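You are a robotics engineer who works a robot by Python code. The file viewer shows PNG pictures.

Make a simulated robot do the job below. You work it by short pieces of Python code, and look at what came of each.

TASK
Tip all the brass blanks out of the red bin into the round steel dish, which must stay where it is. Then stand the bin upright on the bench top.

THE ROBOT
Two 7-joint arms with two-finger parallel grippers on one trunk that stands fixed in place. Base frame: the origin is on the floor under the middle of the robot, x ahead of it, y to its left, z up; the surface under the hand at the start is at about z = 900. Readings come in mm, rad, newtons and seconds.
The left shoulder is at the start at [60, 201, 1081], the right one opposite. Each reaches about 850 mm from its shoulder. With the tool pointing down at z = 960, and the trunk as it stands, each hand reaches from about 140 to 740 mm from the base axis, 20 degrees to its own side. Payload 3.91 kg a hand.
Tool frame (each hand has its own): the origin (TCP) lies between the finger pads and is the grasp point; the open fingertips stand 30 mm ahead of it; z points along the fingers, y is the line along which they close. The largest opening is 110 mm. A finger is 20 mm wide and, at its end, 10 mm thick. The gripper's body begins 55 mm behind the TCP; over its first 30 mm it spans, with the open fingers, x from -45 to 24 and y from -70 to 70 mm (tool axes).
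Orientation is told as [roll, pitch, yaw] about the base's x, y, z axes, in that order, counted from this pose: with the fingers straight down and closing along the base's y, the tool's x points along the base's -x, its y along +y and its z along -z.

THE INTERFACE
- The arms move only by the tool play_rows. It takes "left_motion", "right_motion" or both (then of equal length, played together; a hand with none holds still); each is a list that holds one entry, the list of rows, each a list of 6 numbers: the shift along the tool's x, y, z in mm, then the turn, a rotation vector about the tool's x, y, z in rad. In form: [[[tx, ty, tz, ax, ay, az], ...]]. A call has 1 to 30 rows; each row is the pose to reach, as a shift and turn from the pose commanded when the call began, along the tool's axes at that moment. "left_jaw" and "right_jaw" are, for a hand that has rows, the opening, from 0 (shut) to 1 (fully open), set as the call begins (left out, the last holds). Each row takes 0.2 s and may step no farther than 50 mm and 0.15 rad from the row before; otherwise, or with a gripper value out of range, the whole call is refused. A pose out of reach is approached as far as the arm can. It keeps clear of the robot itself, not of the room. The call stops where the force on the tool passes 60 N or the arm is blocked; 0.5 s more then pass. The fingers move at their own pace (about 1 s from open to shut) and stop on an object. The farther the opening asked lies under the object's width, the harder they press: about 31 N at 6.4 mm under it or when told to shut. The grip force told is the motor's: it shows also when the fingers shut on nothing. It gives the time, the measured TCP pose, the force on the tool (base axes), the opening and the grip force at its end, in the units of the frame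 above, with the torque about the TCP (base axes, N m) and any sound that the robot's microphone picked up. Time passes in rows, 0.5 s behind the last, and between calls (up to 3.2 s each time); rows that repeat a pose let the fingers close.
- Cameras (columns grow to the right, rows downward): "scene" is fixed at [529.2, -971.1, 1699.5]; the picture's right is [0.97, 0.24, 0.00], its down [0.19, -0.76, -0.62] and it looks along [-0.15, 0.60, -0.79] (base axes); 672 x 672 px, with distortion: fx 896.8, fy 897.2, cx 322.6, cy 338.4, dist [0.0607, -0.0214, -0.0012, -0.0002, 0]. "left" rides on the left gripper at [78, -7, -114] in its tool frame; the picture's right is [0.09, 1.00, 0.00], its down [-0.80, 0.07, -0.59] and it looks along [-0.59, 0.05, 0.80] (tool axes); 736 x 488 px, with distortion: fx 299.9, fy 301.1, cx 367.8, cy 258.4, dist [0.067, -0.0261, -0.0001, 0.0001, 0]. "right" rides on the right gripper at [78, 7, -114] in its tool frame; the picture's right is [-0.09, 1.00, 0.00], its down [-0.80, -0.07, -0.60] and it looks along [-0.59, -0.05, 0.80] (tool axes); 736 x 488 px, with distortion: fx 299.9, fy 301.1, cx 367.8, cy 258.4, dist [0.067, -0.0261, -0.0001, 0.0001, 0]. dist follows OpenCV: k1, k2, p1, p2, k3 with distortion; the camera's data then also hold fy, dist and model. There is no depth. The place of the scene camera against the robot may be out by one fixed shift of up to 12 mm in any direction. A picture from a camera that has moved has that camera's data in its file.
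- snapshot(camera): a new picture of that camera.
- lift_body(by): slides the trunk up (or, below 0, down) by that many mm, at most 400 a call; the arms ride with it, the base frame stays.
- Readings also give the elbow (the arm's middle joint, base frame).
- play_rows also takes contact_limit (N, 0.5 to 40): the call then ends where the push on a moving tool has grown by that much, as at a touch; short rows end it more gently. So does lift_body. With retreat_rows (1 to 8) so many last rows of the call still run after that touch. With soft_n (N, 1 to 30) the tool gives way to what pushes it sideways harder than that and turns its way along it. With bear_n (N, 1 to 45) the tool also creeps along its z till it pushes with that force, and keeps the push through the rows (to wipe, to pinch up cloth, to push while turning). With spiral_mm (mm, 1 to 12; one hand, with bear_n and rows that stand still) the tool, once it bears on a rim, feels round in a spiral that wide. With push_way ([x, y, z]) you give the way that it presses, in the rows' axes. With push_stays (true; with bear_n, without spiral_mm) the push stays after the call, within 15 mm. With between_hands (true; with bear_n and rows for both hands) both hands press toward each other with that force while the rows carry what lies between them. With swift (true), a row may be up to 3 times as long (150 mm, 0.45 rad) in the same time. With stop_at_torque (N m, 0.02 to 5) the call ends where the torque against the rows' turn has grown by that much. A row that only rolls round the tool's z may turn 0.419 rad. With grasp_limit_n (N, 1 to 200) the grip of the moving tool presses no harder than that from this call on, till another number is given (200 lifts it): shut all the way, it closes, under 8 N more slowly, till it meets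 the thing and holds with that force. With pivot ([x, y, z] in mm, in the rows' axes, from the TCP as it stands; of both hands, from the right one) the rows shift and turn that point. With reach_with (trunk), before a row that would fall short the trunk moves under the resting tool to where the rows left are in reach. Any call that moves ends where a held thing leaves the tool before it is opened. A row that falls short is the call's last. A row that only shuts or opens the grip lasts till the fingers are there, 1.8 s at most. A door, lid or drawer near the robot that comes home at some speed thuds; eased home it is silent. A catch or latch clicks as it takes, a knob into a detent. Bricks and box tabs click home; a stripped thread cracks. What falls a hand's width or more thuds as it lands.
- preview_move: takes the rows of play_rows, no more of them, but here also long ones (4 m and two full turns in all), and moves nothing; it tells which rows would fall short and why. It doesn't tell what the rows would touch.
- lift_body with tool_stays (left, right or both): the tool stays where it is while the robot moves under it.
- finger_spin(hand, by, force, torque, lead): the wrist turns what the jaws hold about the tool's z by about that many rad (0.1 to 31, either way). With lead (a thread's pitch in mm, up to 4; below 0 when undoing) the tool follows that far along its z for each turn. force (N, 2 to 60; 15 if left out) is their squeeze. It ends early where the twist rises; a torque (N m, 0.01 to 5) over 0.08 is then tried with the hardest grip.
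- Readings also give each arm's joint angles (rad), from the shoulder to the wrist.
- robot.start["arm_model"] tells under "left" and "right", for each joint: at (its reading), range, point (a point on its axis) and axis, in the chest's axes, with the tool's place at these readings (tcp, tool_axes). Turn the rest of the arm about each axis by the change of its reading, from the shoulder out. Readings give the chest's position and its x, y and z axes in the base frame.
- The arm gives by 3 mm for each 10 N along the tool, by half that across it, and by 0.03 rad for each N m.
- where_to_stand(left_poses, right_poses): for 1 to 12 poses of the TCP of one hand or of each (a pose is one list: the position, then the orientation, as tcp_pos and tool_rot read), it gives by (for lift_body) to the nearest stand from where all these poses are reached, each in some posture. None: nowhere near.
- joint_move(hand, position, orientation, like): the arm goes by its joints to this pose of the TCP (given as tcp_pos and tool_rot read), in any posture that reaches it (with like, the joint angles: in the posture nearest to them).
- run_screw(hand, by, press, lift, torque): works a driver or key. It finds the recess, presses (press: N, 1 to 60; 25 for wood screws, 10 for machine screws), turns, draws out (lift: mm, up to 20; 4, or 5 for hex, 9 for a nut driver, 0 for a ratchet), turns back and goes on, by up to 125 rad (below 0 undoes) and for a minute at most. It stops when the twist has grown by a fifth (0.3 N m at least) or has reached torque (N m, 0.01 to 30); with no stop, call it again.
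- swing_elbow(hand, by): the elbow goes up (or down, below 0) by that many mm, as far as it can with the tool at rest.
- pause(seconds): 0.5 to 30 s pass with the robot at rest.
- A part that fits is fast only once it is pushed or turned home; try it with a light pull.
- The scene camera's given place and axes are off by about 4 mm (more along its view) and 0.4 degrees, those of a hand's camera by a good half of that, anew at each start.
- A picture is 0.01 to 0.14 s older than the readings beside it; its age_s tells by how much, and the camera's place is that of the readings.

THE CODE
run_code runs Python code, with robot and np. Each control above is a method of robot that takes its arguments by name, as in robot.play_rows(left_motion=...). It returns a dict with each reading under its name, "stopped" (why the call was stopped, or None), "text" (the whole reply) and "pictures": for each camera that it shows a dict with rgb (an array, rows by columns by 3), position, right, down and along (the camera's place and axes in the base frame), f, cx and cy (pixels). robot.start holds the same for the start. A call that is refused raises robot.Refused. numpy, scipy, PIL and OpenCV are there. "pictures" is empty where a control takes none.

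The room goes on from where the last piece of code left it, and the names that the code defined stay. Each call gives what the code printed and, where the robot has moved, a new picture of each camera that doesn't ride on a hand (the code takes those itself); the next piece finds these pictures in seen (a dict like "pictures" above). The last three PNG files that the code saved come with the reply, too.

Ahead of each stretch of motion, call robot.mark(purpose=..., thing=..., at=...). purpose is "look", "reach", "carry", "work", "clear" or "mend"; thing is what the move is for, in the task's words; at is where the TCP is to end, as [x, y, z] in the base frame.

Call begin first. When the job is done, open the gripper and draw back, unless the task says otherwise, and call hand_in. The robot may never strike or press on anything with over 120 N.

Request:
begin()

```text
The code runs in /workdir/runs/start0.
t: 0.0
left_tcp_pos: [377.0, -0.3, 1233.3]
left_tool_rot: [0.002, -0.001, -0.002]
left_wrist_force: [0.2, 0.6, -0.1]
left_wrist_torque: [-0.02, -0.04, 0.04]
left_gripper_width: 109.8
left_grasp_force: 0.1
left_joint angles: [-0.838, 0.41, -0.086, 1.295, -0.222, 1.677, 0.757]
left_elbow: [151.4, 212.2, 1405.1]
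right_tcp_pos: [348.3, -378.5, 1257.0]
right_tool_rot: [0.0, 0.002, -0.001]
right_wrist_force: [0.1, -0.5, 0.0]
right_wrist_torque: [0.0, -0.02, -0.01]
right_gripper_width: 109.8
right_grasp_force: 0.0
right_joint angles: [0.195, -0.037, 0.073, 1.342, -0.353, 1.778, -0.204]
right_elbow: [49.3, -314.2, 1397.2]
trunk travel left (down, up): [-525.0, 65.0]
chest position: [0.4, -0.4, 1081.1]
chest axes: [[1.0, 0.0, -0.0012], [0.0, 1.0, 0.0008], [0.0012, -0.0008, 1.0]]
at 0 s; pictures: scene
```

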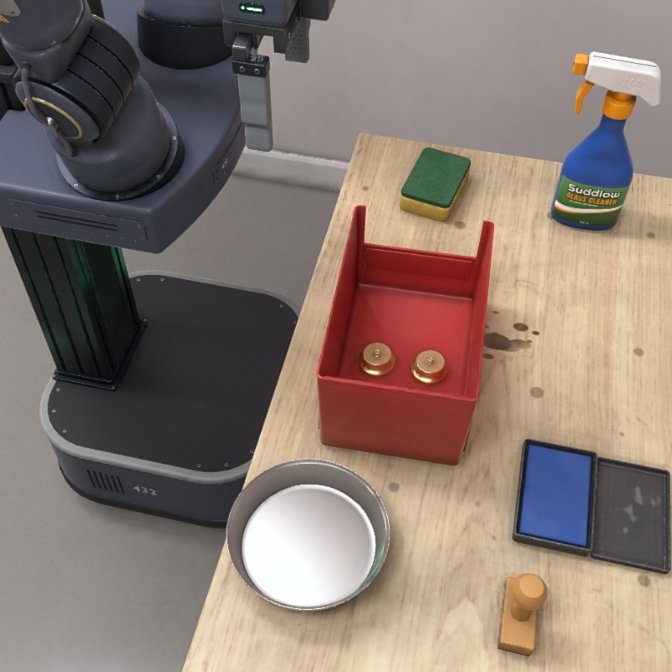

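```python
import cv2, json
from PIL import Image
print(robot.start.keys())
print(robot.start['arm_model'])
S=robot.start['pictures']['scene']
print({k:v for k,v in S.items() if k!='rgb'})
L=robot.snapshot(camera='left'); R=robot.snapshot(camera='right')
print(L['text'])
Lp=L['pictures']['left']; Rp=R['pictures']['right']
print({k:v for k,v in Lp.items() if k!='rgb'})
print({k:v for k,v in Rp.items() if k!='rgb'})
Image.fromarray(S['rgb']).resize((1344,1344),Image.LANCZOS).save('s0.png')
Image.fromarray(Lp['rgb']).resize((1472,976),Image.LANCZOS).save('l0.png')
Image.fromarray(Rp['rgb']).resize((1472,976),Image.LANCZOS).save('r0.png')
```

```text
dict_keys(['stopped', 'text', 't', 'left_tcp_pos', 'left_tool_rot', 'left_wrist_force', 'left_wrist_torque', 'left_gripper_width', 'left_grasp_force', 'left_joint angles', 'left_elbow', 'right_tcp_pos', 'right_tool_rot', 'right_wrist_force', 'right_wrist_torque', 'right_gripper_width', 'right_grasp_force', 'right_joint angles', 'right_elbow', 'trunk travel left (down, up)', 'chest position', 'chest axes', 'pictures', 'arm_model'])
{'left': {'at': [-0.83758, 0.41085, -0.08482, 1.29486, -0.22078, 1.67813, 0.75747], 'range': [[-2.25147, 2.25147], [-1.46608, 2.05949], [-2.56563, 2.56563], [0.03491, 2.6529], [-2.86234, 2.86234], [-2.00713, 2.00713], [-3.00197, 3.00197]], 'point': [[58.9, 147.0, -151.0], [58.7, 202.3, 0.1], [85.7, 206.0, 97.8], [148.7, 214.6, 325.7], [220.7, 146.3, 336.6], [373.8, 1.3, 359.8], [374.0, 1.2, 289.8]], 'axis': [[-0.0011, 0.3437, 0.9391], [0.7433, 0.6285, -0.2291], [-0.2662, -0.0364, -0.9633], [0.6886, 0.6921, -0.2164], [-0.7215, 0.6837, -0.1094], [0.6877, 0.726, 0.0014], [-0.0026, 0.0006, 1.0]], 'slides': [False, False, False, False, False, False, False], 'tcp': [374.3, 1.1, 154.8], 'tool_axes': [[-1.0, 0.001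, -0.0026], [0.001, 1.0, -0.0006], [0.0026, -0.0006, -1.0]]}, 'right': {'at': [0.19583, -0.03578, 0.07383, 1.34181, -0.35203, 1.77797, -0.20508], 'range': [[-2.25147, 2.25147], [-1.46608, 2.05949], [-2.56563, 2.56563], [0.03491, 2.6529], [-2.86234, 2.86234], [-2.00713, 2.00713], [-3.00197, 3.00197]], 'point': [[58.9, -145.5, -150.8], [58.7, -200.5, 0.5], [55.0, -234.5, 95.9], [46.5, -313.9, 318.6], [142.1, -333.8, 339.3], [345.3, -376.1, 383.3], [345.4, -376.1, 313.3]], 'axis': [[0.0011, 0.3421, -0.9397], [0.1941, 0.9217, 0.3358], [-0.0363, -0.3354, 0.9414], [0.1214, 0.9336, 0.3373], [0.9578, -0.1993, 0.2071], [0.2038, 0.979, -0.0002], [0.0013, -0.0004, -1.0]], 'slides': [False, False, False, False, False, False, False], 'tcp': [345.6, -376.2, 178.2], 'tool_axes': [[-1.0, 0.0001, -0.0013], [0.0001, 1.0, -0.0004], [0.0013, -0.0004, -1.0]]}}
{'position': array([ 529.2, -971.1, 1699.5]), 'right': array([0.9718, 0.2357, 0.    ]), 'down': array([ 0.1852, -0.7634, -0.6188]), 'along': array([-0.1459,  0.6014, -0.7855]), 'f': 896.8, 'cx': 322.6, 'cy': 338.4, 'fy': 897.2, 'dist': array([ 0.0607, -0.0214, -0.0012, -0.0002,  0.    ]), 'model': 'radial', 'age_s': 0.024}
taken
{'position': array([ 300.3,   -8. , 1350.2]), 'right': array([-0.0863,  0.9963,  0.001 ]), 'down': array([0.8012, 0.0688, 0.5944]), 'along': array([ 0.5921,  0.0521, -0.8042]), 'f': 299.9, 'cx': 367.8, 'cy': 258.4, 'fy': 301.1, 'dist': array([ 0.067 , -0.0261, -0.0001,  0.0001,  0.    ]), 'model': 'radial', 'age_s': 0.029}
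{'position': array([ 272.1, -371.6, 1371.4]), 'right': array([8.800e-02, 9.961e-01, 7.000e-04]), 'down': array([ 0.8014, -0.0713,  0.5939]), 'along': array([ 0.5917, -0.0517, -0.8046]), 'f': 299.9, 'cx': 367.8, 'cy': 258.4, 'fy': 301.1, 'dist': array([ 0.067 , -0.0261, -0.0001,  0.0001,  0.    ]), 'model': 'radial', 'age_s': 0.022}
at 0 s; pictures: s0.png, l0.png, r0.png
```

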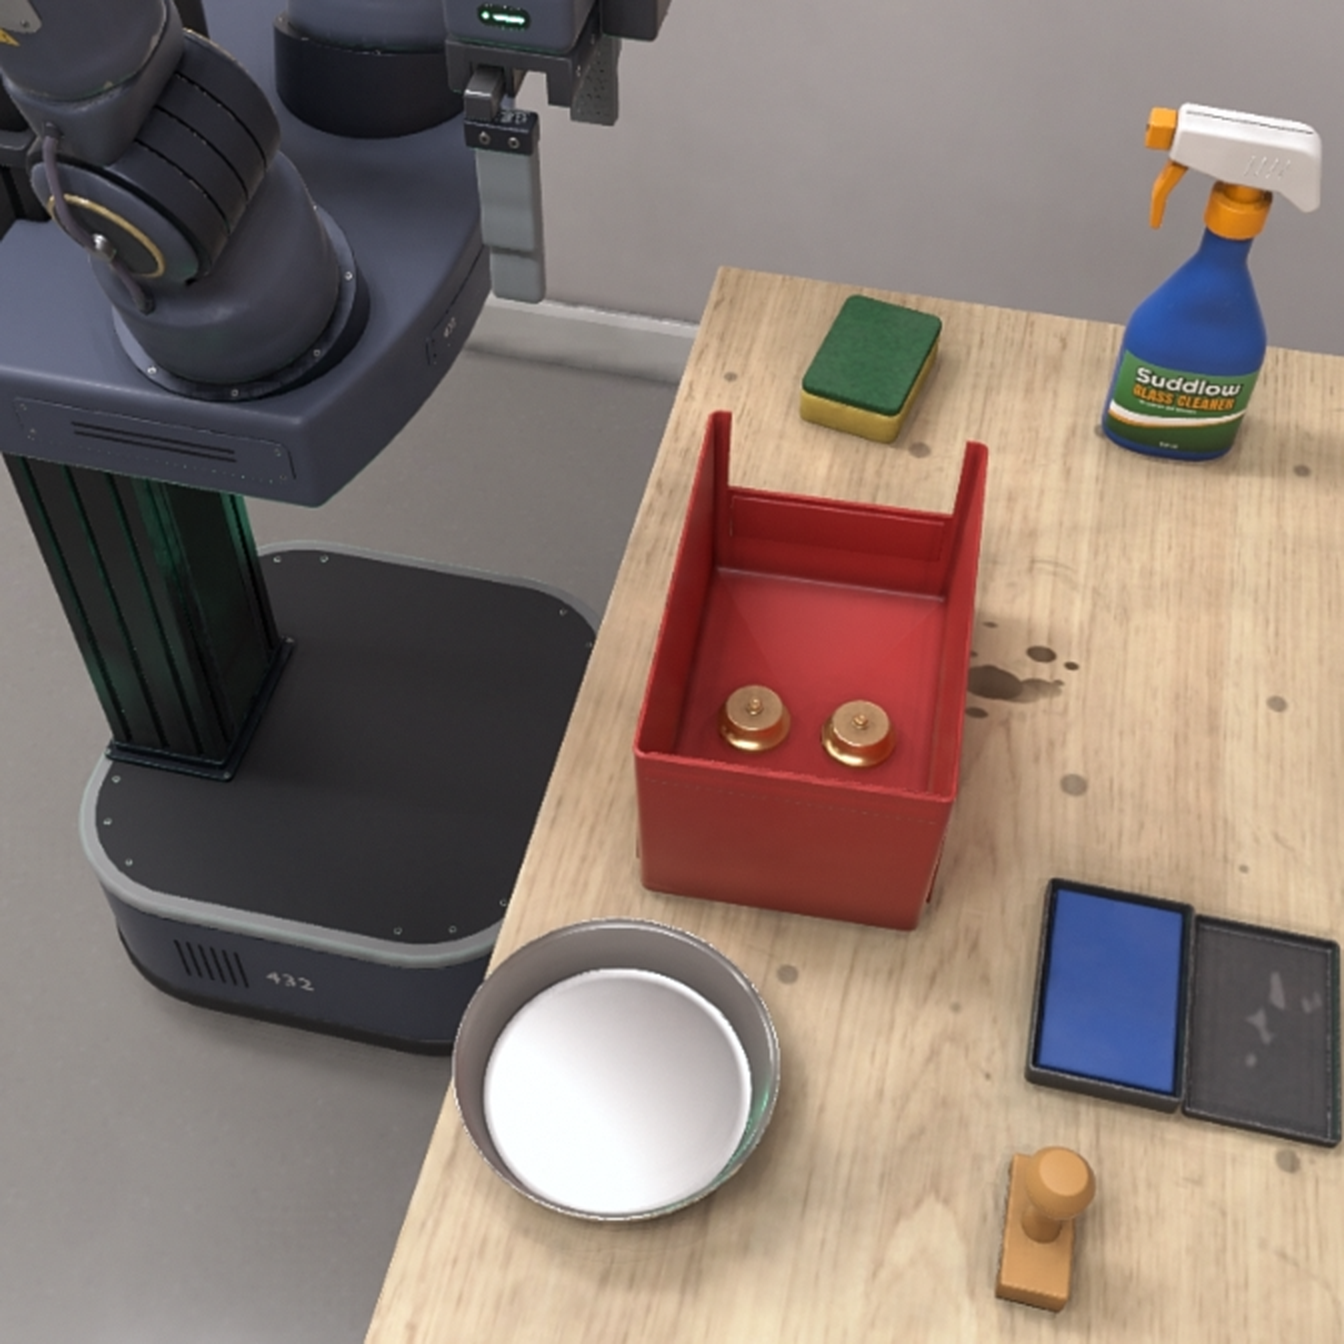

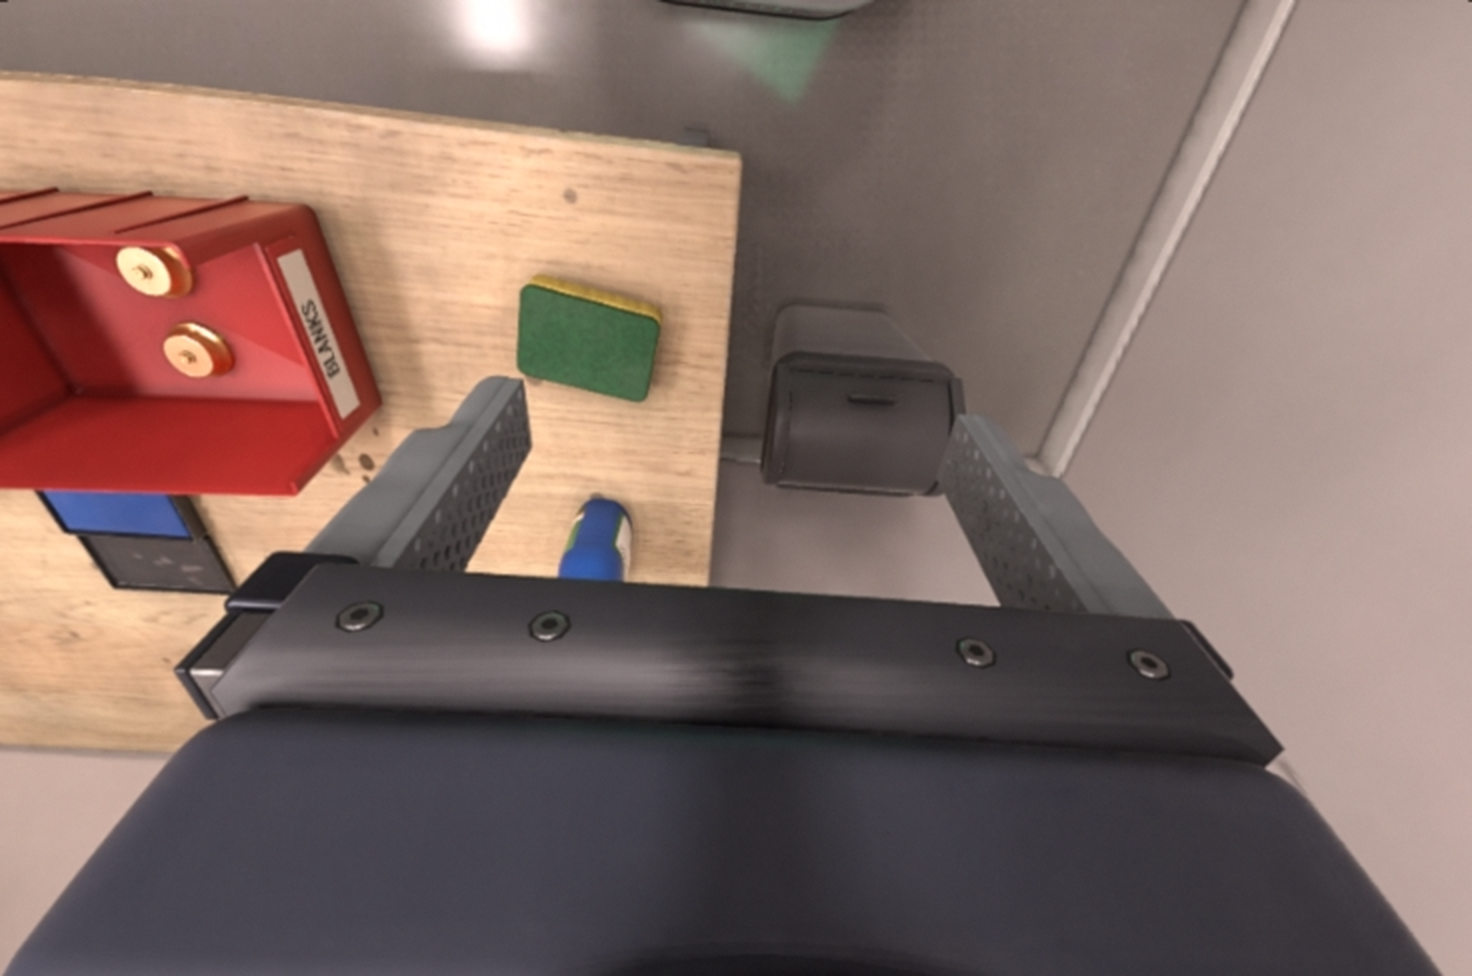

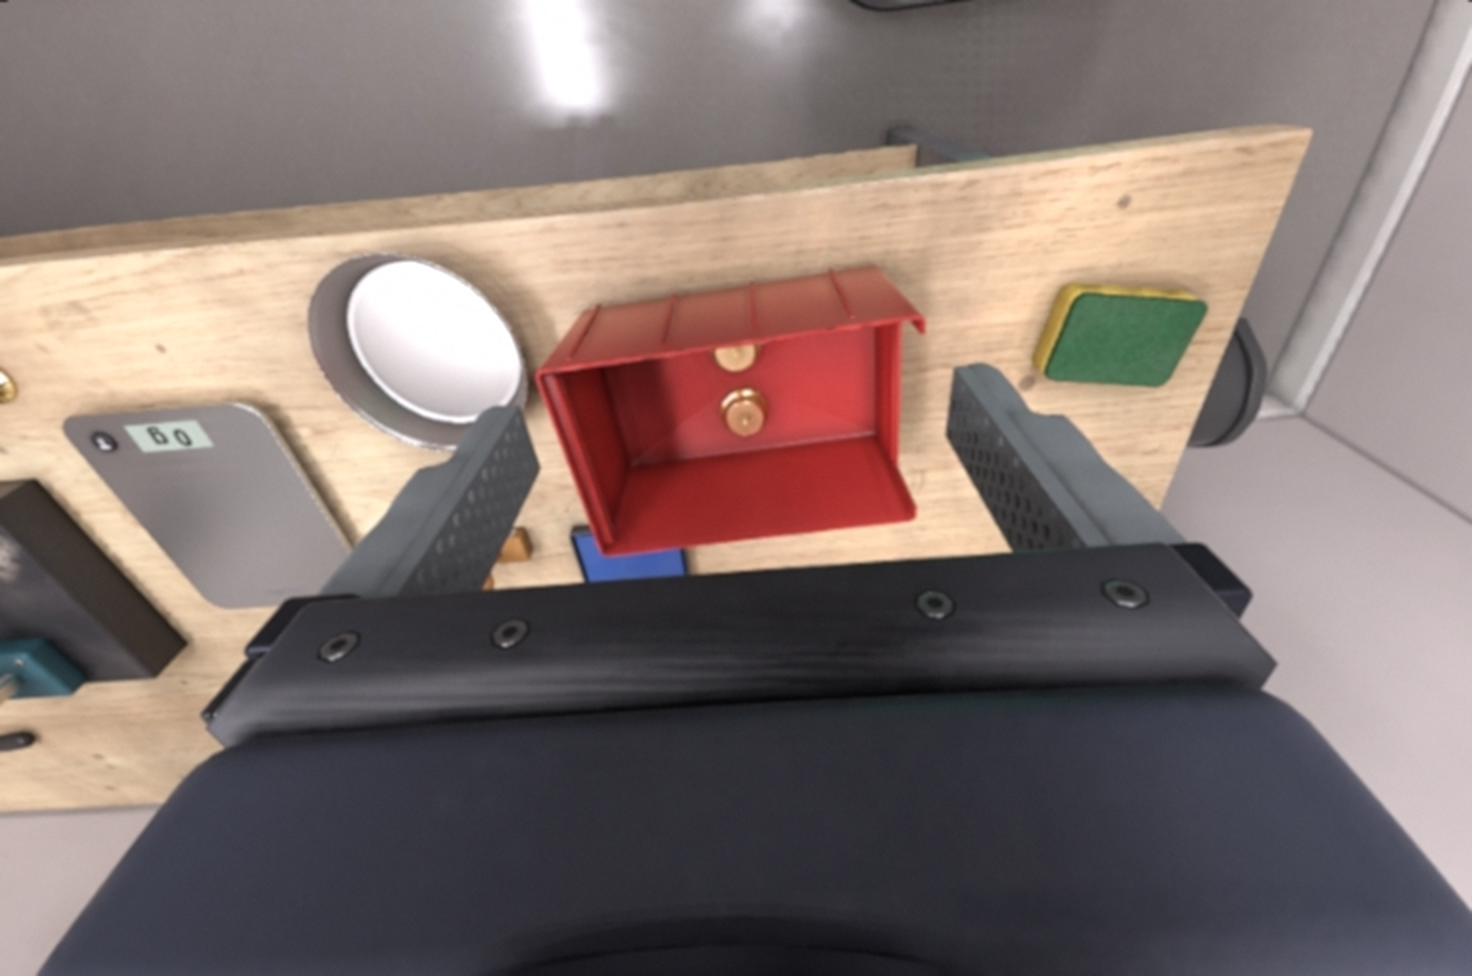

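```python
from scipy.spatial.transform import Rotation as Rot
from scipy.optimize import least_squares
def KD(c):
    return np.array([[c['f'],0,c['cx']],[0,c.get('fy',c['f']),c['cy']],[0,0,1.]]), np.array(c['dist'],float)
def Rc(c):
    M=np.array([c['right'],c['down'],c['along']],float)
    u,s,vt=np.linalg.svd(M); return u@vt
def ray(c,uv):
    K,D=KD(c)
    p=cv2.undistortPointsIter(np.array([[uv]],float),K,D,None,None,(3,100,1e-9))[0,0] if hasattr(cv2,'undistortPointsIter') else cv2.undistortPoints(np.array([[uv]],float),K,D)[0,0]
    d=Rc(c).T@np.array([p[0],p[1],1.]); return np.array(c['position'],float), d/np.linalg.norm(d)
def proj(c,P):
    P=np.atleast_2d(np.array(P,float)); K,D=KD(c)
    q=(P-np.array(c['position']))@Rc(c).T
    return cv2.projectPoints(q,np.zeros(3),np.zeros(3),K,D)[0][:,0]
def onz(c,uv,z):
    o,d=ray(c,uv); return o+d*(z-o[2])/d[2]
def tri(*obs):
    A=np.zeros((3,3));b=np.zeros(3);rs=[]
    for c,uv in obs:
        o,d=ray(c,uv); M=np.eye(3)-np.outer(d,d);A+=M;b+=M@o;rs.append((o,M))
    P=np.linalg.solve(A,b); return P.round(1),[round(float(np.linalg.norm(M@(P-o))),1) for o,M in rs]
def crop(c,x0,y0,x1,y1,k,name,pts=None,lines=None,grid=True):
    im=cv2.resize(np.ascontiguousarray(c['rgb'][y0:y1,x0:x1]),None,fx=k,fy=k,interpolation=cv2.INTER_CUBIC)
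    f=lambda p:(int(round((p[0]-x0+.5)*k-.5)),int(round((p[1]-y0+.5)*k-.5)))
    if grid:
        for x in range((x0//20+1)*20,x1,20):
            cv2.line(im,f((x,y0)),(f((x,y0))[0],10),(255,255,0),1); cv2.putText(im,str(x),(f((x,y0))[0]-12,22),0,.4,(255,255,0),1)
        for y in range((y0//20+1)*20,y1,20):
            cv2.line(im,(0,f((x0,y))[1]),(10,f((x0,y))[1]),(255,255,0),1); cv2.putText(im,str(y),(12,f((x0,y))[1]+4),0,.4,(255,255,0),1)
    if pts is not None:
        for p in pts: cv2.circle(im,f(p),2,(0,255,0),-1)
    if lines is not None:
        for l in lines: cv2.polylines(im,[np.array([f(p) for p in l],np.int32)],False,(0,255,255),1,cv2.LINE_AA)
    Image.fromarray(im).save(name)
crop(S,300,190,520,480,5,'a.png')
crop(Rp,140,110,480,300,5,'b.png')
crop(Lp,0,70,220,270,6,'c.png')
```

```text
at 0 s; pictures: a.png, b.png, c.png
```

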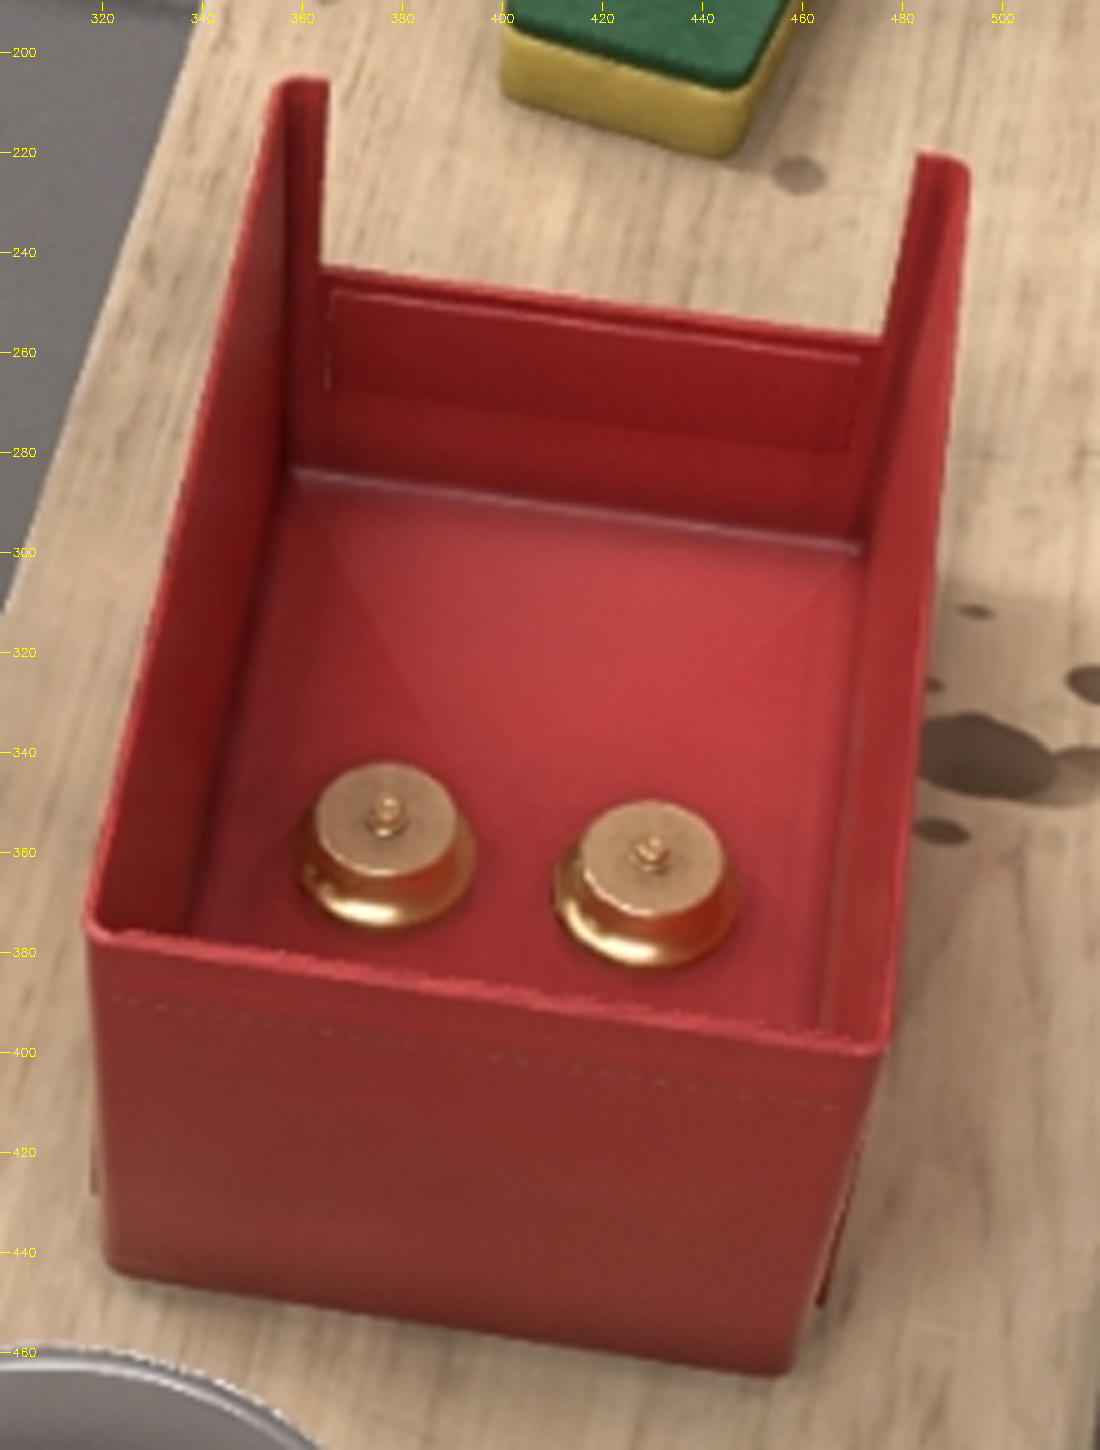

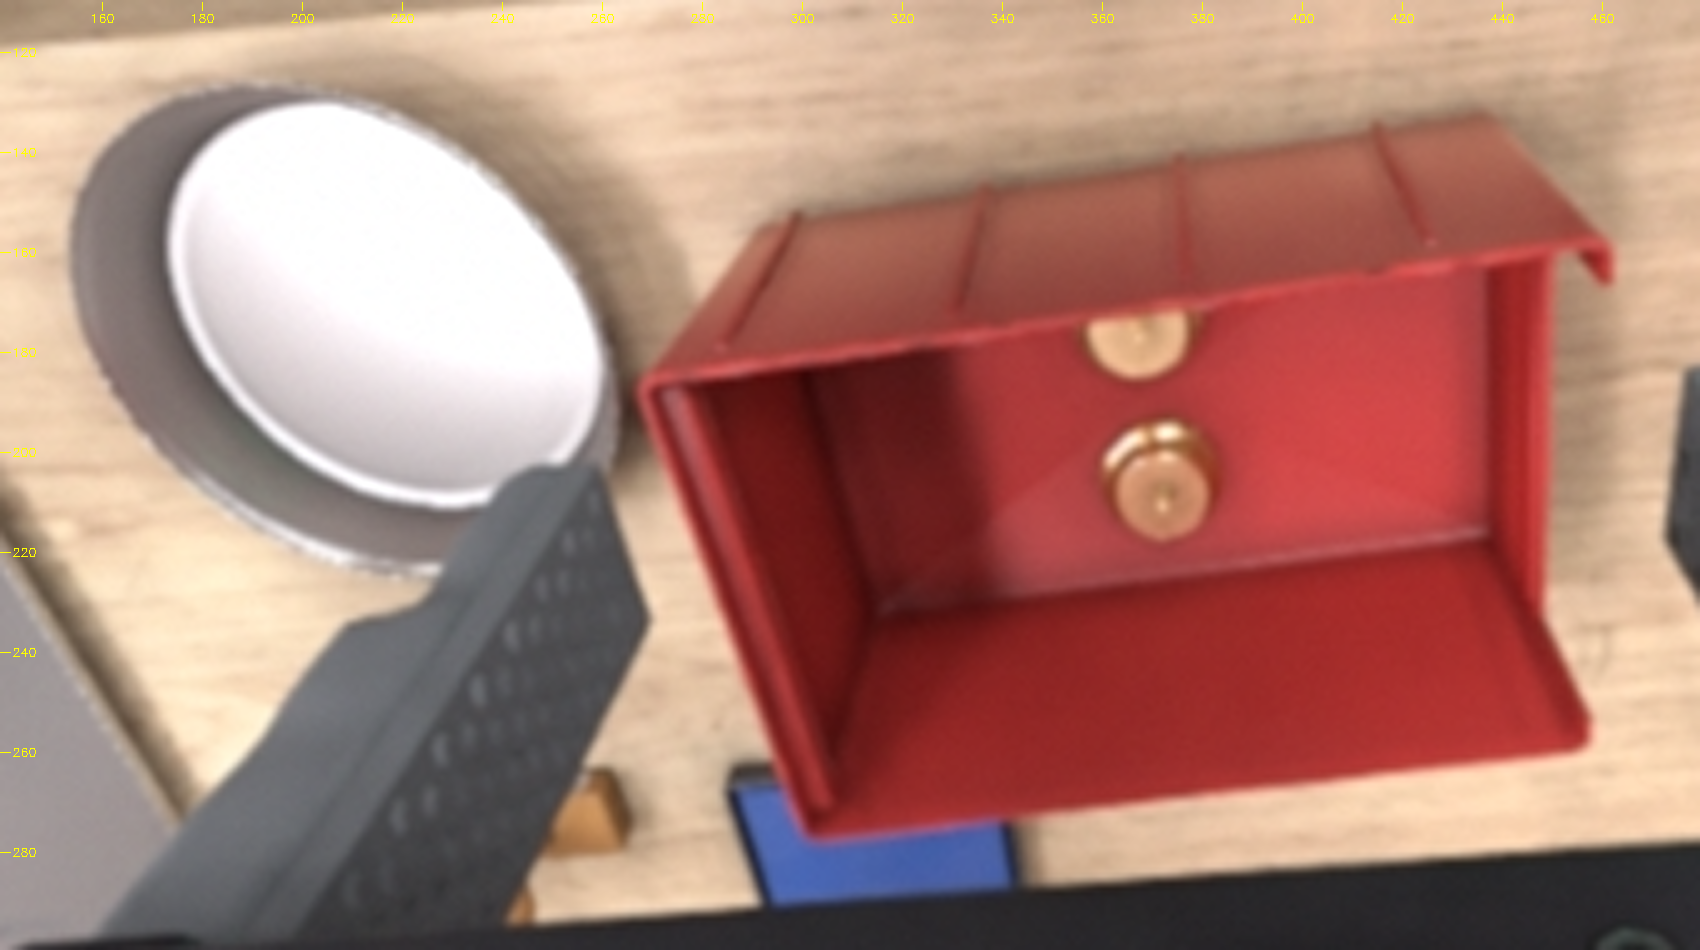

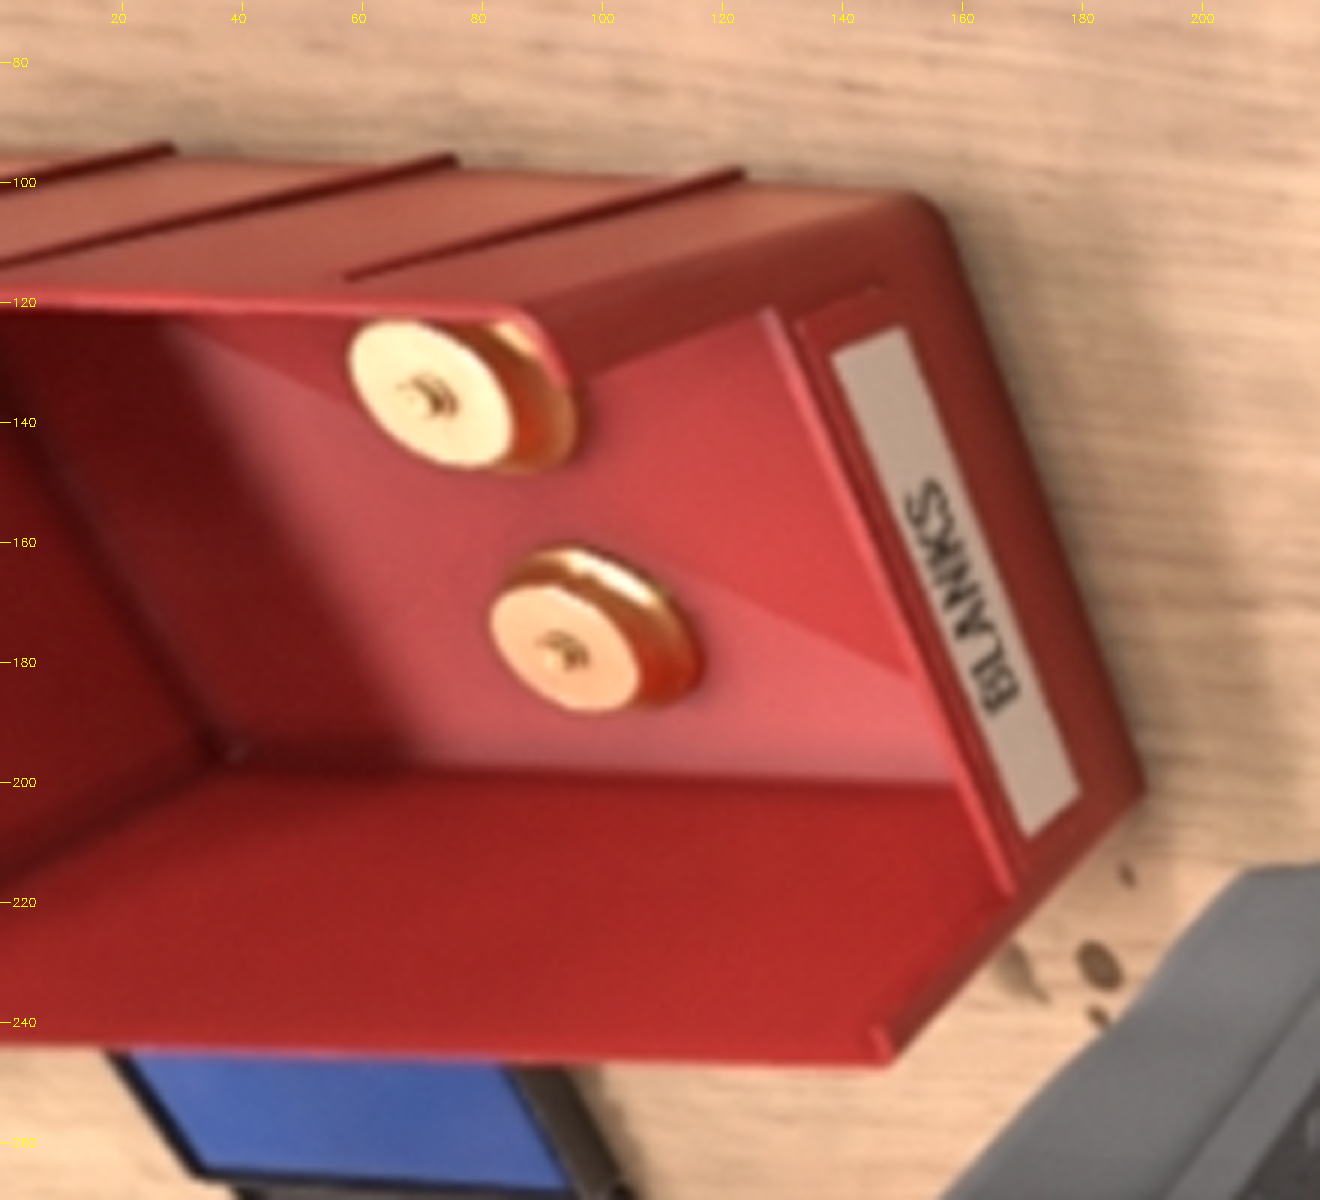

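```python
a=lambda x,y:(300+(x+.5)/5-.5,190+(y+.5)/5-.5)
b=lambda x,y:(140+(x+.5)/5-.5,110+(y+.5)/5-.5)
c_=lambda x,y:(0+(x+.5)/6-.5,70+(y+.5)/6-.5)
h=lambda x,y:((x+.5)/2-.5,(y+.5)/2-.5)
feat={
'back near top':[(S,a(90,932)),(Rp,b(645,381))],
'back far top':[(S,a(882,1050)),(Rp,b(812,838))],
'front near top':[(S,a(281,80)),(Rp,b(1606,243)),(Lp,c_(527,313))],
'front far top':[(S,a(966,162)),(Rp,b(1587,742)),(Lp,c_(886,1061))],
'front near post tip':[(S,a(328,80)),(Rp,b(1608,280)),(Lp,c_(570,390))],
'front far post tip':[(S,a(919,153)),(Rp,b(1588,714)),(Lp,c_(876,1027))],
'lip near':[(S,a(322,266)),(Lp,c_(767,312))],
'lip far':[(S,a(884,339)),(Lp,c_(1012,895)),(Rp,b(1540,610))],
'blank1':[(S,a(387,806)),(Rp,b(1138,335)),(Lp,c_(418,400))],
'blank2':[(S,a(652,847)),(Rp,b(1163,503)),(Lp,c_(557,658))],
'knot':[(S,h(730,376)),(Rp,h(1124,201)),(Lp,h(570,196))],
'knot2':[(S,h(919,450)),(Rp,h(1028,383))],
'corner':[(S,h(720,266)),(Rp,h(1311,130)),(Lp,h(741,154))],
'stain':[(S,h(1041,654)),(Lp,c_(1100,966))],
'floor front far':[(S,a(862,550)),(Rp,b(1487,533))],
'floor back far':[(Lp,c_(238,750)),(Rp,b(880,610))],
'bot back near':[(S,a(108,1268)),(Rp,b(765,227))],
'bot front near':[(Lp,c_(925,197)),(Rp,b(1490,114))],
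}
for k,v in feat.items():
    print(k,tri(*v), ('LR',tri(*[o for o in v if o[0] is not S])) if len(v)==3 else '')
```

```text
back near top (array([ 408.8, -501.9, 1027.7]), [1.9, 1.9]) 
back far top (array([ 554. , -493.7, 1026.7]), [2.3, 2.3]) 
front near top (array([ 396.3, -273.9, 1027.3]), [2.0, 2.8, 1.5]) ('LR', (array([ 397.1, -275.3, 1023.8]), [1.4, 1.4]))
front far top (array([ 540.7, -265.5, 1027.7]), [3.0, 4.5, 1.8]) ('LR', (array([ 540.7, -266.7, 1025.6]), [3.0, 3.0]))
front near post tip (array([ 406.4, -272. , 1027.5]), [2.2, 4.1, 2.9]) ('LR', (array([ 407.5, -273.7, 1023.3]), [2.9, 2.9]))
front far post tip (array([ 531.4, -265.2, 1027.5]), [2.8, 5.1, 2.5]) ('LR', (array([ 532.5, -266.8, 1024.2]), [3.5, 3.5]))
lip near (array([ 408.2, -272.1,  974.4]), [0.7, 0.7]) 
lip far (array([ 531.3, -266.8,  972.1]), [3.1, 2.5, 5.4]) ('LR', (array([ 532.4, -268.4,  968.2]), [3.6, 3.6]))
blank1 (array([ 446.5, -385.6,  928.7]), [1.7, 2.9, 1.4]) ('LR', (array([ 447.3, -387.6,  925. ]), [1.7, 1.7]))
blank2 (array([ 504.2, -382.5,  928. ]), [1.6, 3.2, 1.8]) ('LR', (array([ 505.5, -384.5,  924.4]), [2.1, 2.1]))
knot (array([ 376.3, -110.7,  903.8]), [2.4, 4.2, 2.8]) ('LR', (array([ 377.3, -111. ,  897.7]), [2.7, 2.7]))
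knot2 (array([ 503.4, -149.1,  904.1]), [2.6, 2.6]) 
corner (array([345.5,  -1.3, 900.1]), [3.1, 3.9, 1.1]) ('LR', (array([ 3.460e+02, -3.000e-01,  8.926e+02]), [0.9, 0.9]))
stain (array([ 595.8, -295. ,  906.6]), [0.1, 0.1]) 
floor front far (array([ 535.4, -272.3,  909.1]), [2.8, 2.8]) 
floor back far (array([ 547.5, -490.1,  907. ]), [1.5, 1.5]) 
bot back near (array([ 411.4, -498.1,  905.4]), [1.6, 1.6]) 
bot front near (array([ 399.9, -279.4,  902.6]), [2.1, 2.1])
at 0 s; pictures: none, as the robot has not moved
```

```python
crop(S,210,445,410,625,6,'a.png')
crop(Rp,140,115,280,235,9,'b.png')
crop(Rp,260,160,340,290,9,'c.png')
```

```text
at 0 s; pictures: a.png, b.png, c.png
```

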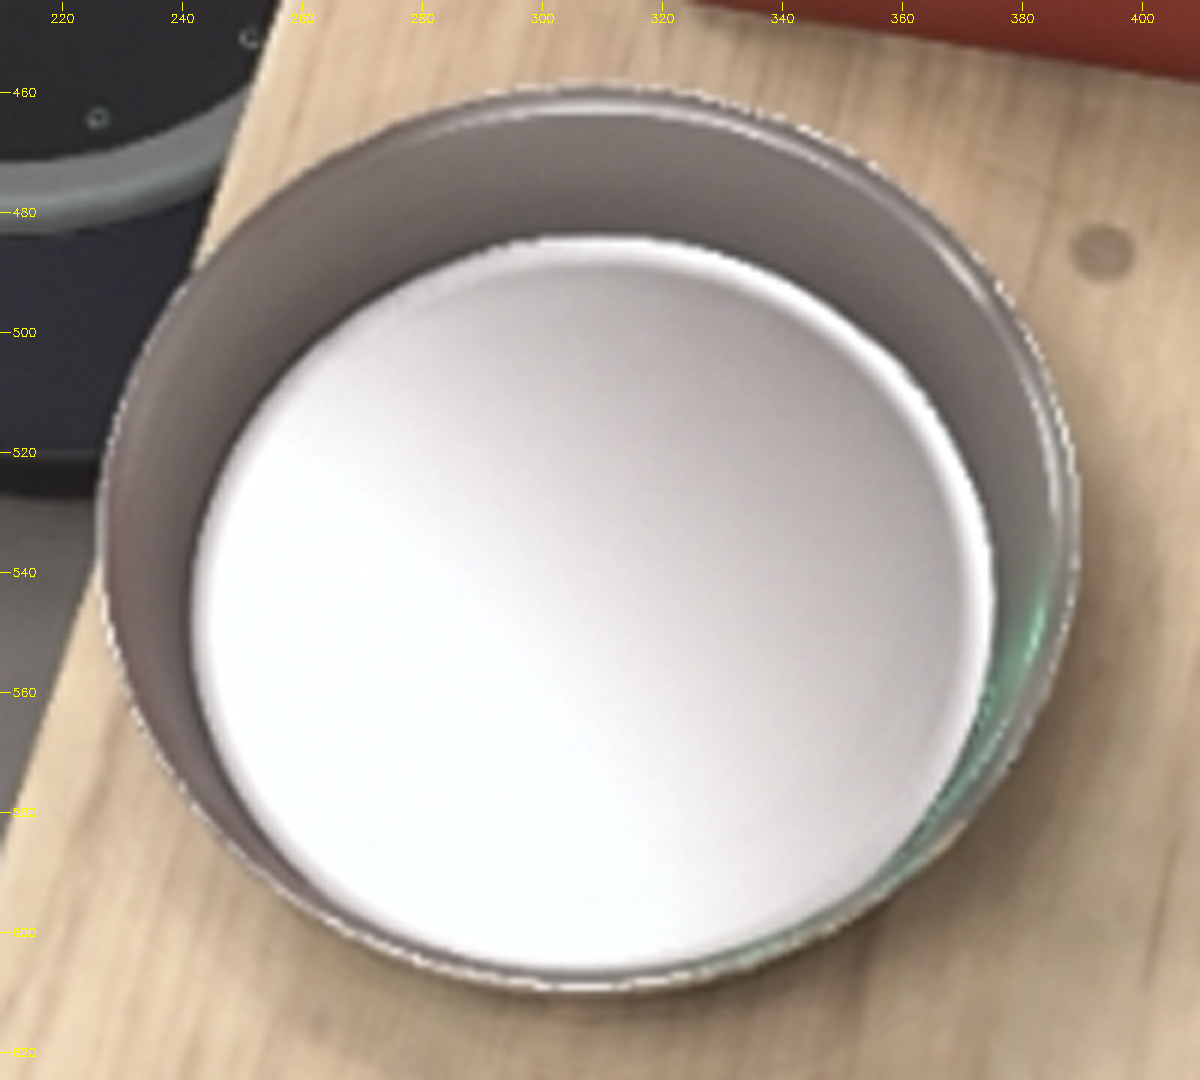

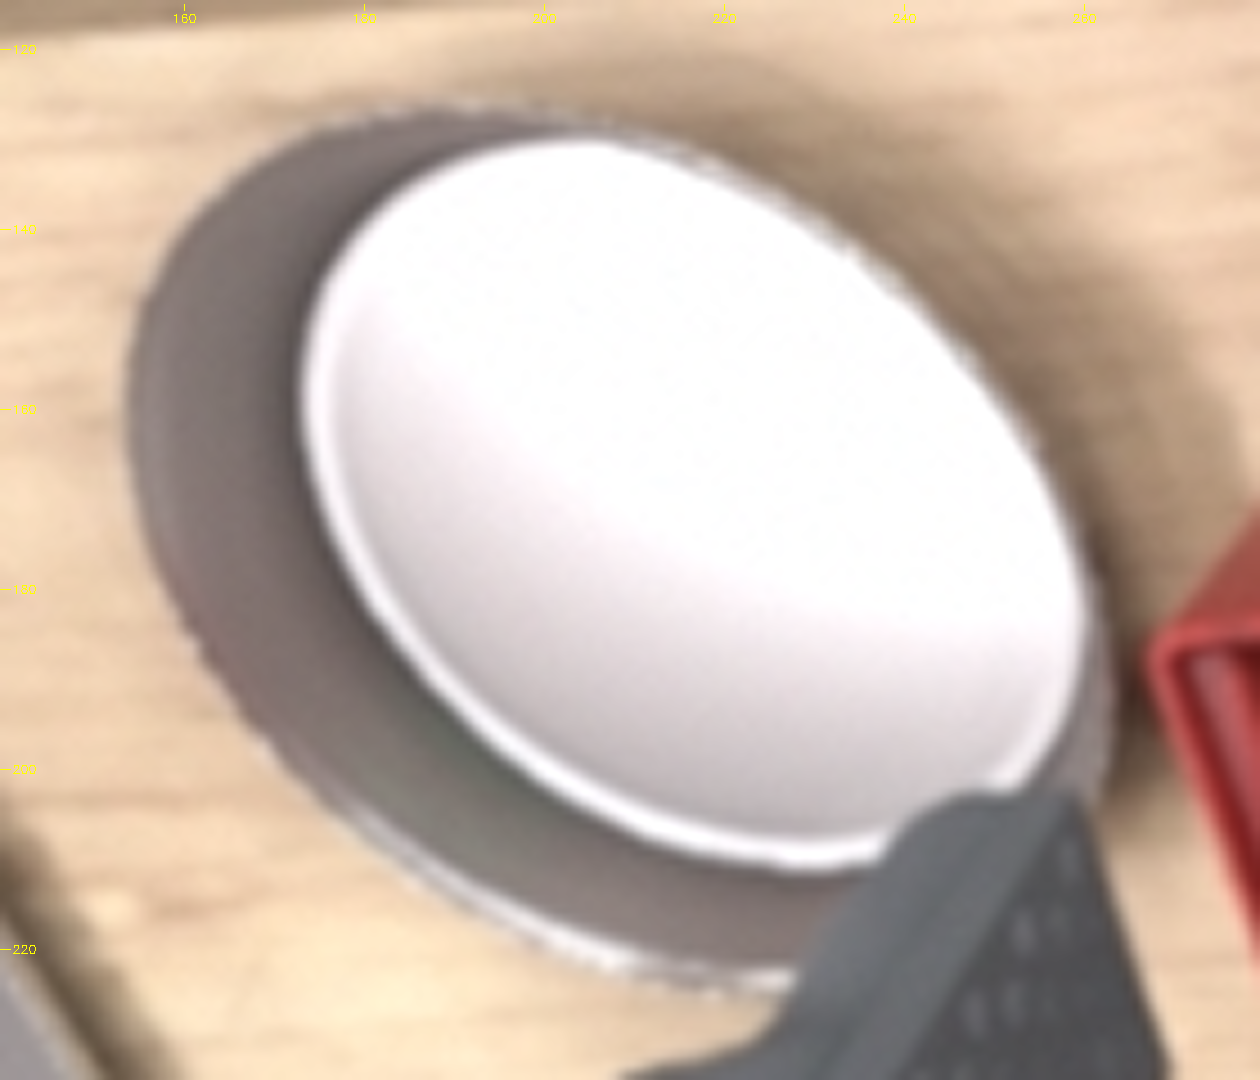

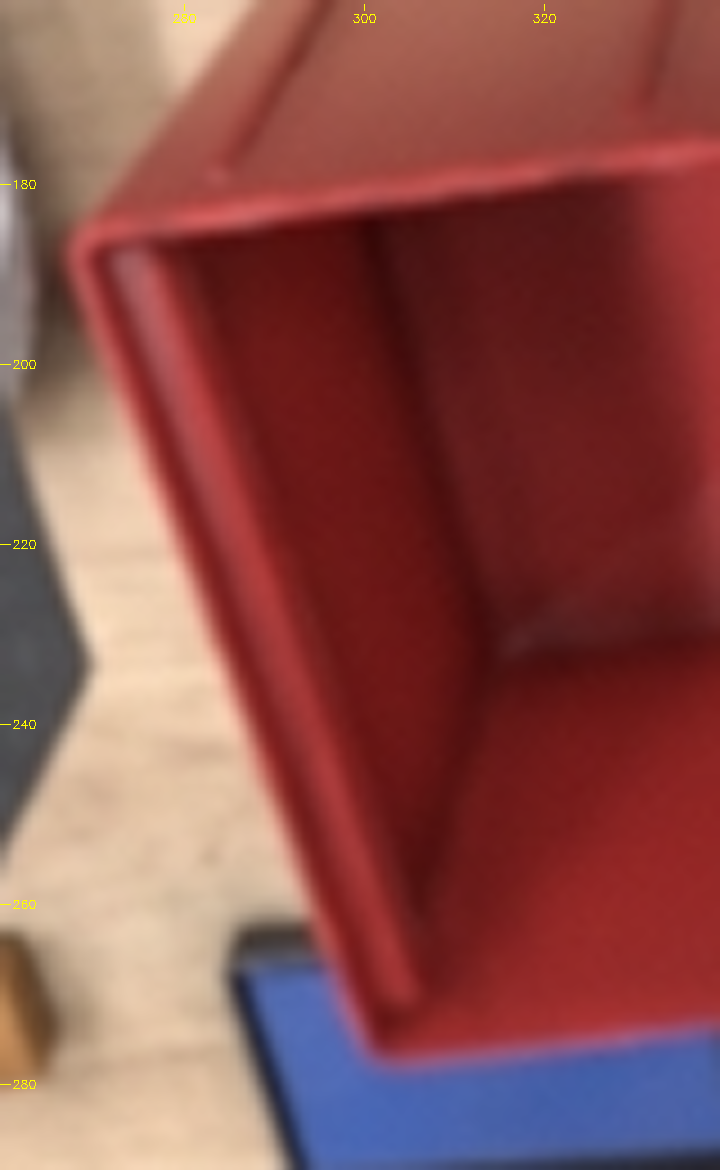

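```python
cams={'S':S,'R':Rp,'L':Lp}
def adj(c,p):
    d=dict(c); R_=Rot.from_rotvec(p[3:]).as_matrix()
    d['position']=np.array(c['position'])+p[:3]
    for k in('right','down','along'): d[k]=R_@np.array(c[k])
    return d
nm=lambda c:'S' if c is S else 'R' if c is Rp else 'L'
keys=[k for k in feat if not k.startswith(('bot','floor'))]
X0=np.concatenate([np.zeros(18)]+[tri(*feat[k])[0] for k in keys])
def res(x):
    C={n:adj(cams[n],x[6*i:6*i+6]) for i,n in enumerate('SRL')}
    r=[x[0:3]/7,x[3:6]/.006,x[6:9]/2,x[9:12]/.005,x[12:15]/2,x[15:18]/.005]
    for j,k in enumerate(keys):
        P=x[18+3*j:21+3*j]
        for c,uv in feat[k]: r.append((proj(C[nm(c)],P)[0]-uv)/.7)
    Z=[x[20+3*keys.index(k)] for k in('knot','knot2','corner','stain')]
    r.append((np.array(Z)-np.mean(Z))/1); r.append([(np.mean(Z)-900)/3])
    Z=[x[20+3*i] for i in range(6)];r.append((np.array(Z)-np.mean(Z))/.7)
    return np.concatenate(r)
o=least_squares(res,X0,x_scale='jac');x=o.x
print(x[:18].reshape(3,6).round(4),o.cost)
for j,k in enumerate(keys):print(k,x[18+3*j:21+3*j].round(1))
S2,R2,L2=[adj(cams[n],x[6*i:6*i+6]) for i,n in enumerate('SRL')]
ADJ=x[:18].reshape(3,6)
da=lambda x,y:(210+(x+.5)/6-.5,445+(y+.5)/6-.5)
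db=lambda x,y:(140+(x+.5)/9-.5,115+(y+.5)/9-.5)
rimS=[da(*p) for p in[(600,82),(800,124),(960,243),(1055,395),(1080,520),(1040,705),(900,890),(750,968),(580,994),(400,960),(250,868),(130,705),(96,530),(130,380),(210,250),(380,133)]]
rimR=[db(*p) for p in[(450,102),(300,133),(180,226),(124,400),(155,575),(260,750),(450,905),(600,972),(730,995),(1116,700),(1085,530),(980,360),(850,245),(700,155)]]
flS=[da(*p) for p in[(600,234),(780,275),(920,390),(995,590),(960,760),(190,610),(240,420),(380,290),(240,810)]]
flR=[db(*p) for p in[(550,140),(380,205),(299,390),(340,590),(480,760),(650,850),(810,872),(1050,760)]]
def fitc(A,B):
    f=lambda p:[np.hypot(*(onz(c,uv,p[2])[:2]-p[:2]))-p[3] for c,l in((S2,A),(R2,B)) for uv in l]
    o=least_squares(f,[430,-620,940,75]);return o.x.round(1),np.abs(o.fun).max()
print(fitc(rimS,rimR),fitc(flS,flR))
for k in ['floor front far','floor back far','bot back near','bot front near']:
    print(k,tri(*[({'S':S2,'R':R2,'L':L2}[nm(c)],uv) for c,uv in feat[k]]))
for n,uv in dict(edge1=h(365,1343),edge2=h(600,630),stamp=h(1060,1180),pad1=h(1050,880),pad2=h(1027,1080),bottle=h(1175,430),sponge=h(850,420)).items(): print(n,onz(S2,uv,900).round())
for n,uv in dict(scale1=h(70,420),scale2=h(255,405),scale3=h(215,605),brass=h(3,385),blk=h(35,482),blk2=h(186,643)).items(): print(n,onz(R2,uv,915).round())
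```

```text
[[ 9.7120e-01 -2.5490e+00 -6.8578e+00  2.3000e-03  2.7000e-03 -9.0000e-04]
 [ 4.9950e-01  1.6980e-01  2.5050e+00  3.7000e-03 -6.0000e-04 -6.0000e-04]
 [-5.7870e-01  3.8200e-02 -1.9926e+00  1.3000e-03  3.3000e-03 -1.0000e-04]] 15.185279464953632
back near top [ 410.1 -503.2 1024.3]
back far top [ 555.3 -495.1 1024.3]
front near top [ 396.5 -273.3 1024.1]
front far top [ 541.6 -265.5 1024.5]
front near post tip [ 406.9 -271.3 1024.1]
front far post tip [ 532.2 -265.  1024.4]
lip near [ 407.4 -273.   969.5]
lip far [ 532.1 -266.4  969. ]
blank1 [ 446.7 -385.6  924.8]
blank2 [ 504.5 -382.5  924.2]
knot [ 376.2 -109.   900.5]
knot2 [ 504.8 -146.8  900. ]
corner [ 3.451e+02 -5.000e-01  8.993e+02]
stain [ 595.2 -295.7  900.6]
(array([ 428. , -616. ,  943.1,   74.8]), np.float64(0.8960125003868455)) (array([ 428.4, -616.9,  917.3,   63.1]), np.float64(1.5132375307349335))
floor front far (array([ 537. , -271.2,  905.4]), [0.4, 0.4])
floor back far (array([ 547.2, -488.8,  905.7]), [1.2, 1.2])
bot back near (array([ 412.3, -498.6,  901.4]), [0.1, 0.1])
bot front near (array([ 399.1, -277.1,  903.4]), [0.1, 0.1])
edge1 [ 349. -749.  900.]
edge2 [ 347. -336.  900.]
stamp [ 635. -605.  900.]
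pad1 [ 615. -444.  900.]
pad2 [ 615. -559.  900.]
bottle [658. -94. 900.]
sponge [ 458. -131.  900.]
scale1 [ 463. -931.  915.]
scale2 [ 462. -778.  915.]
scale3 [ 672. -939.  915.]
brass [ 429. -961.  915.]
blk [  516. -1004.   915.]
blk2 [  722. -1001.   915.]
at 0 s; pictures: none, as the robot has not moved
```

```python
R0=np.diag([-1.,1,-1])
def rpy2R(r): return Rot.from_euler('xyz',r).as_matrix()@R0
def R2rpy(M): return Rot.from_matrix(M@R0.T).as_euler('xyz')
st=robot.start
pT=np.array(st['right_tcp_pos']);RT=rpy2R(st['right_tool_rot'])
def box(lo,hi):
    c=np.array([[x,y,z] for x in(lo[0],hi[0]) for y in(lo[1],hi[1]) for z in(lo[2],hi[2])],float)
    return [np.array([c[i],c[j]]) for i in range(8) for j in range(i+1,8) if bin(i^j).count('1')==1]
ls=[proj(S2,pT+e@RT.T) for e in box([-45,-70,-85],[24,70,-55])+box([-10,-65,-55],[10,-55,30])]
crop(S,190,0,370,170,7,'a.png',lines=ls)
crop(S,190,0,370,170,7,'b.png')
# ribs on near wall
A=np.array([410.1,-503.2]);B=np.array([396.5,-273.3]);fdir=(B-A)/np.linalg.norm(B-A);print('az',np.degrees(np.arctan2(fdir[1],fdir[0])))
n=np.array([fdir[1],-fdir[0],0])
for uv in [b(722,345),b(957,312),b(1187,275),b(1430,243),b(797,212),b(986,185),b(1180,155),b(1378,122)]:
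    o,d=ray(R2,uv);P=o+d*((np.r_[A,0]-o)@n-1)/(d@n);print(P.round(1),((P[:2]-(A+B)/2)@fdir).round(1))
```

```text
az 93.38545260882339
[ 408.2 -487.3 1009. ] -99.2
[ 404.6 -427.3 1009.5] -39.1
[ 401.2 -369.9 1007.5] 18.5
[ 397.8 -311.4 1011.3] 77.1
[ 408.1 -487.1  903.7] -99.0
[ 404.7 -428.1  905.3] -39.9
[ 401.2 -369.   905.7] 19.3
[ 397.7 -310.1  904.8] 78.3
at 0 s; pictures: a.png, b.png
```

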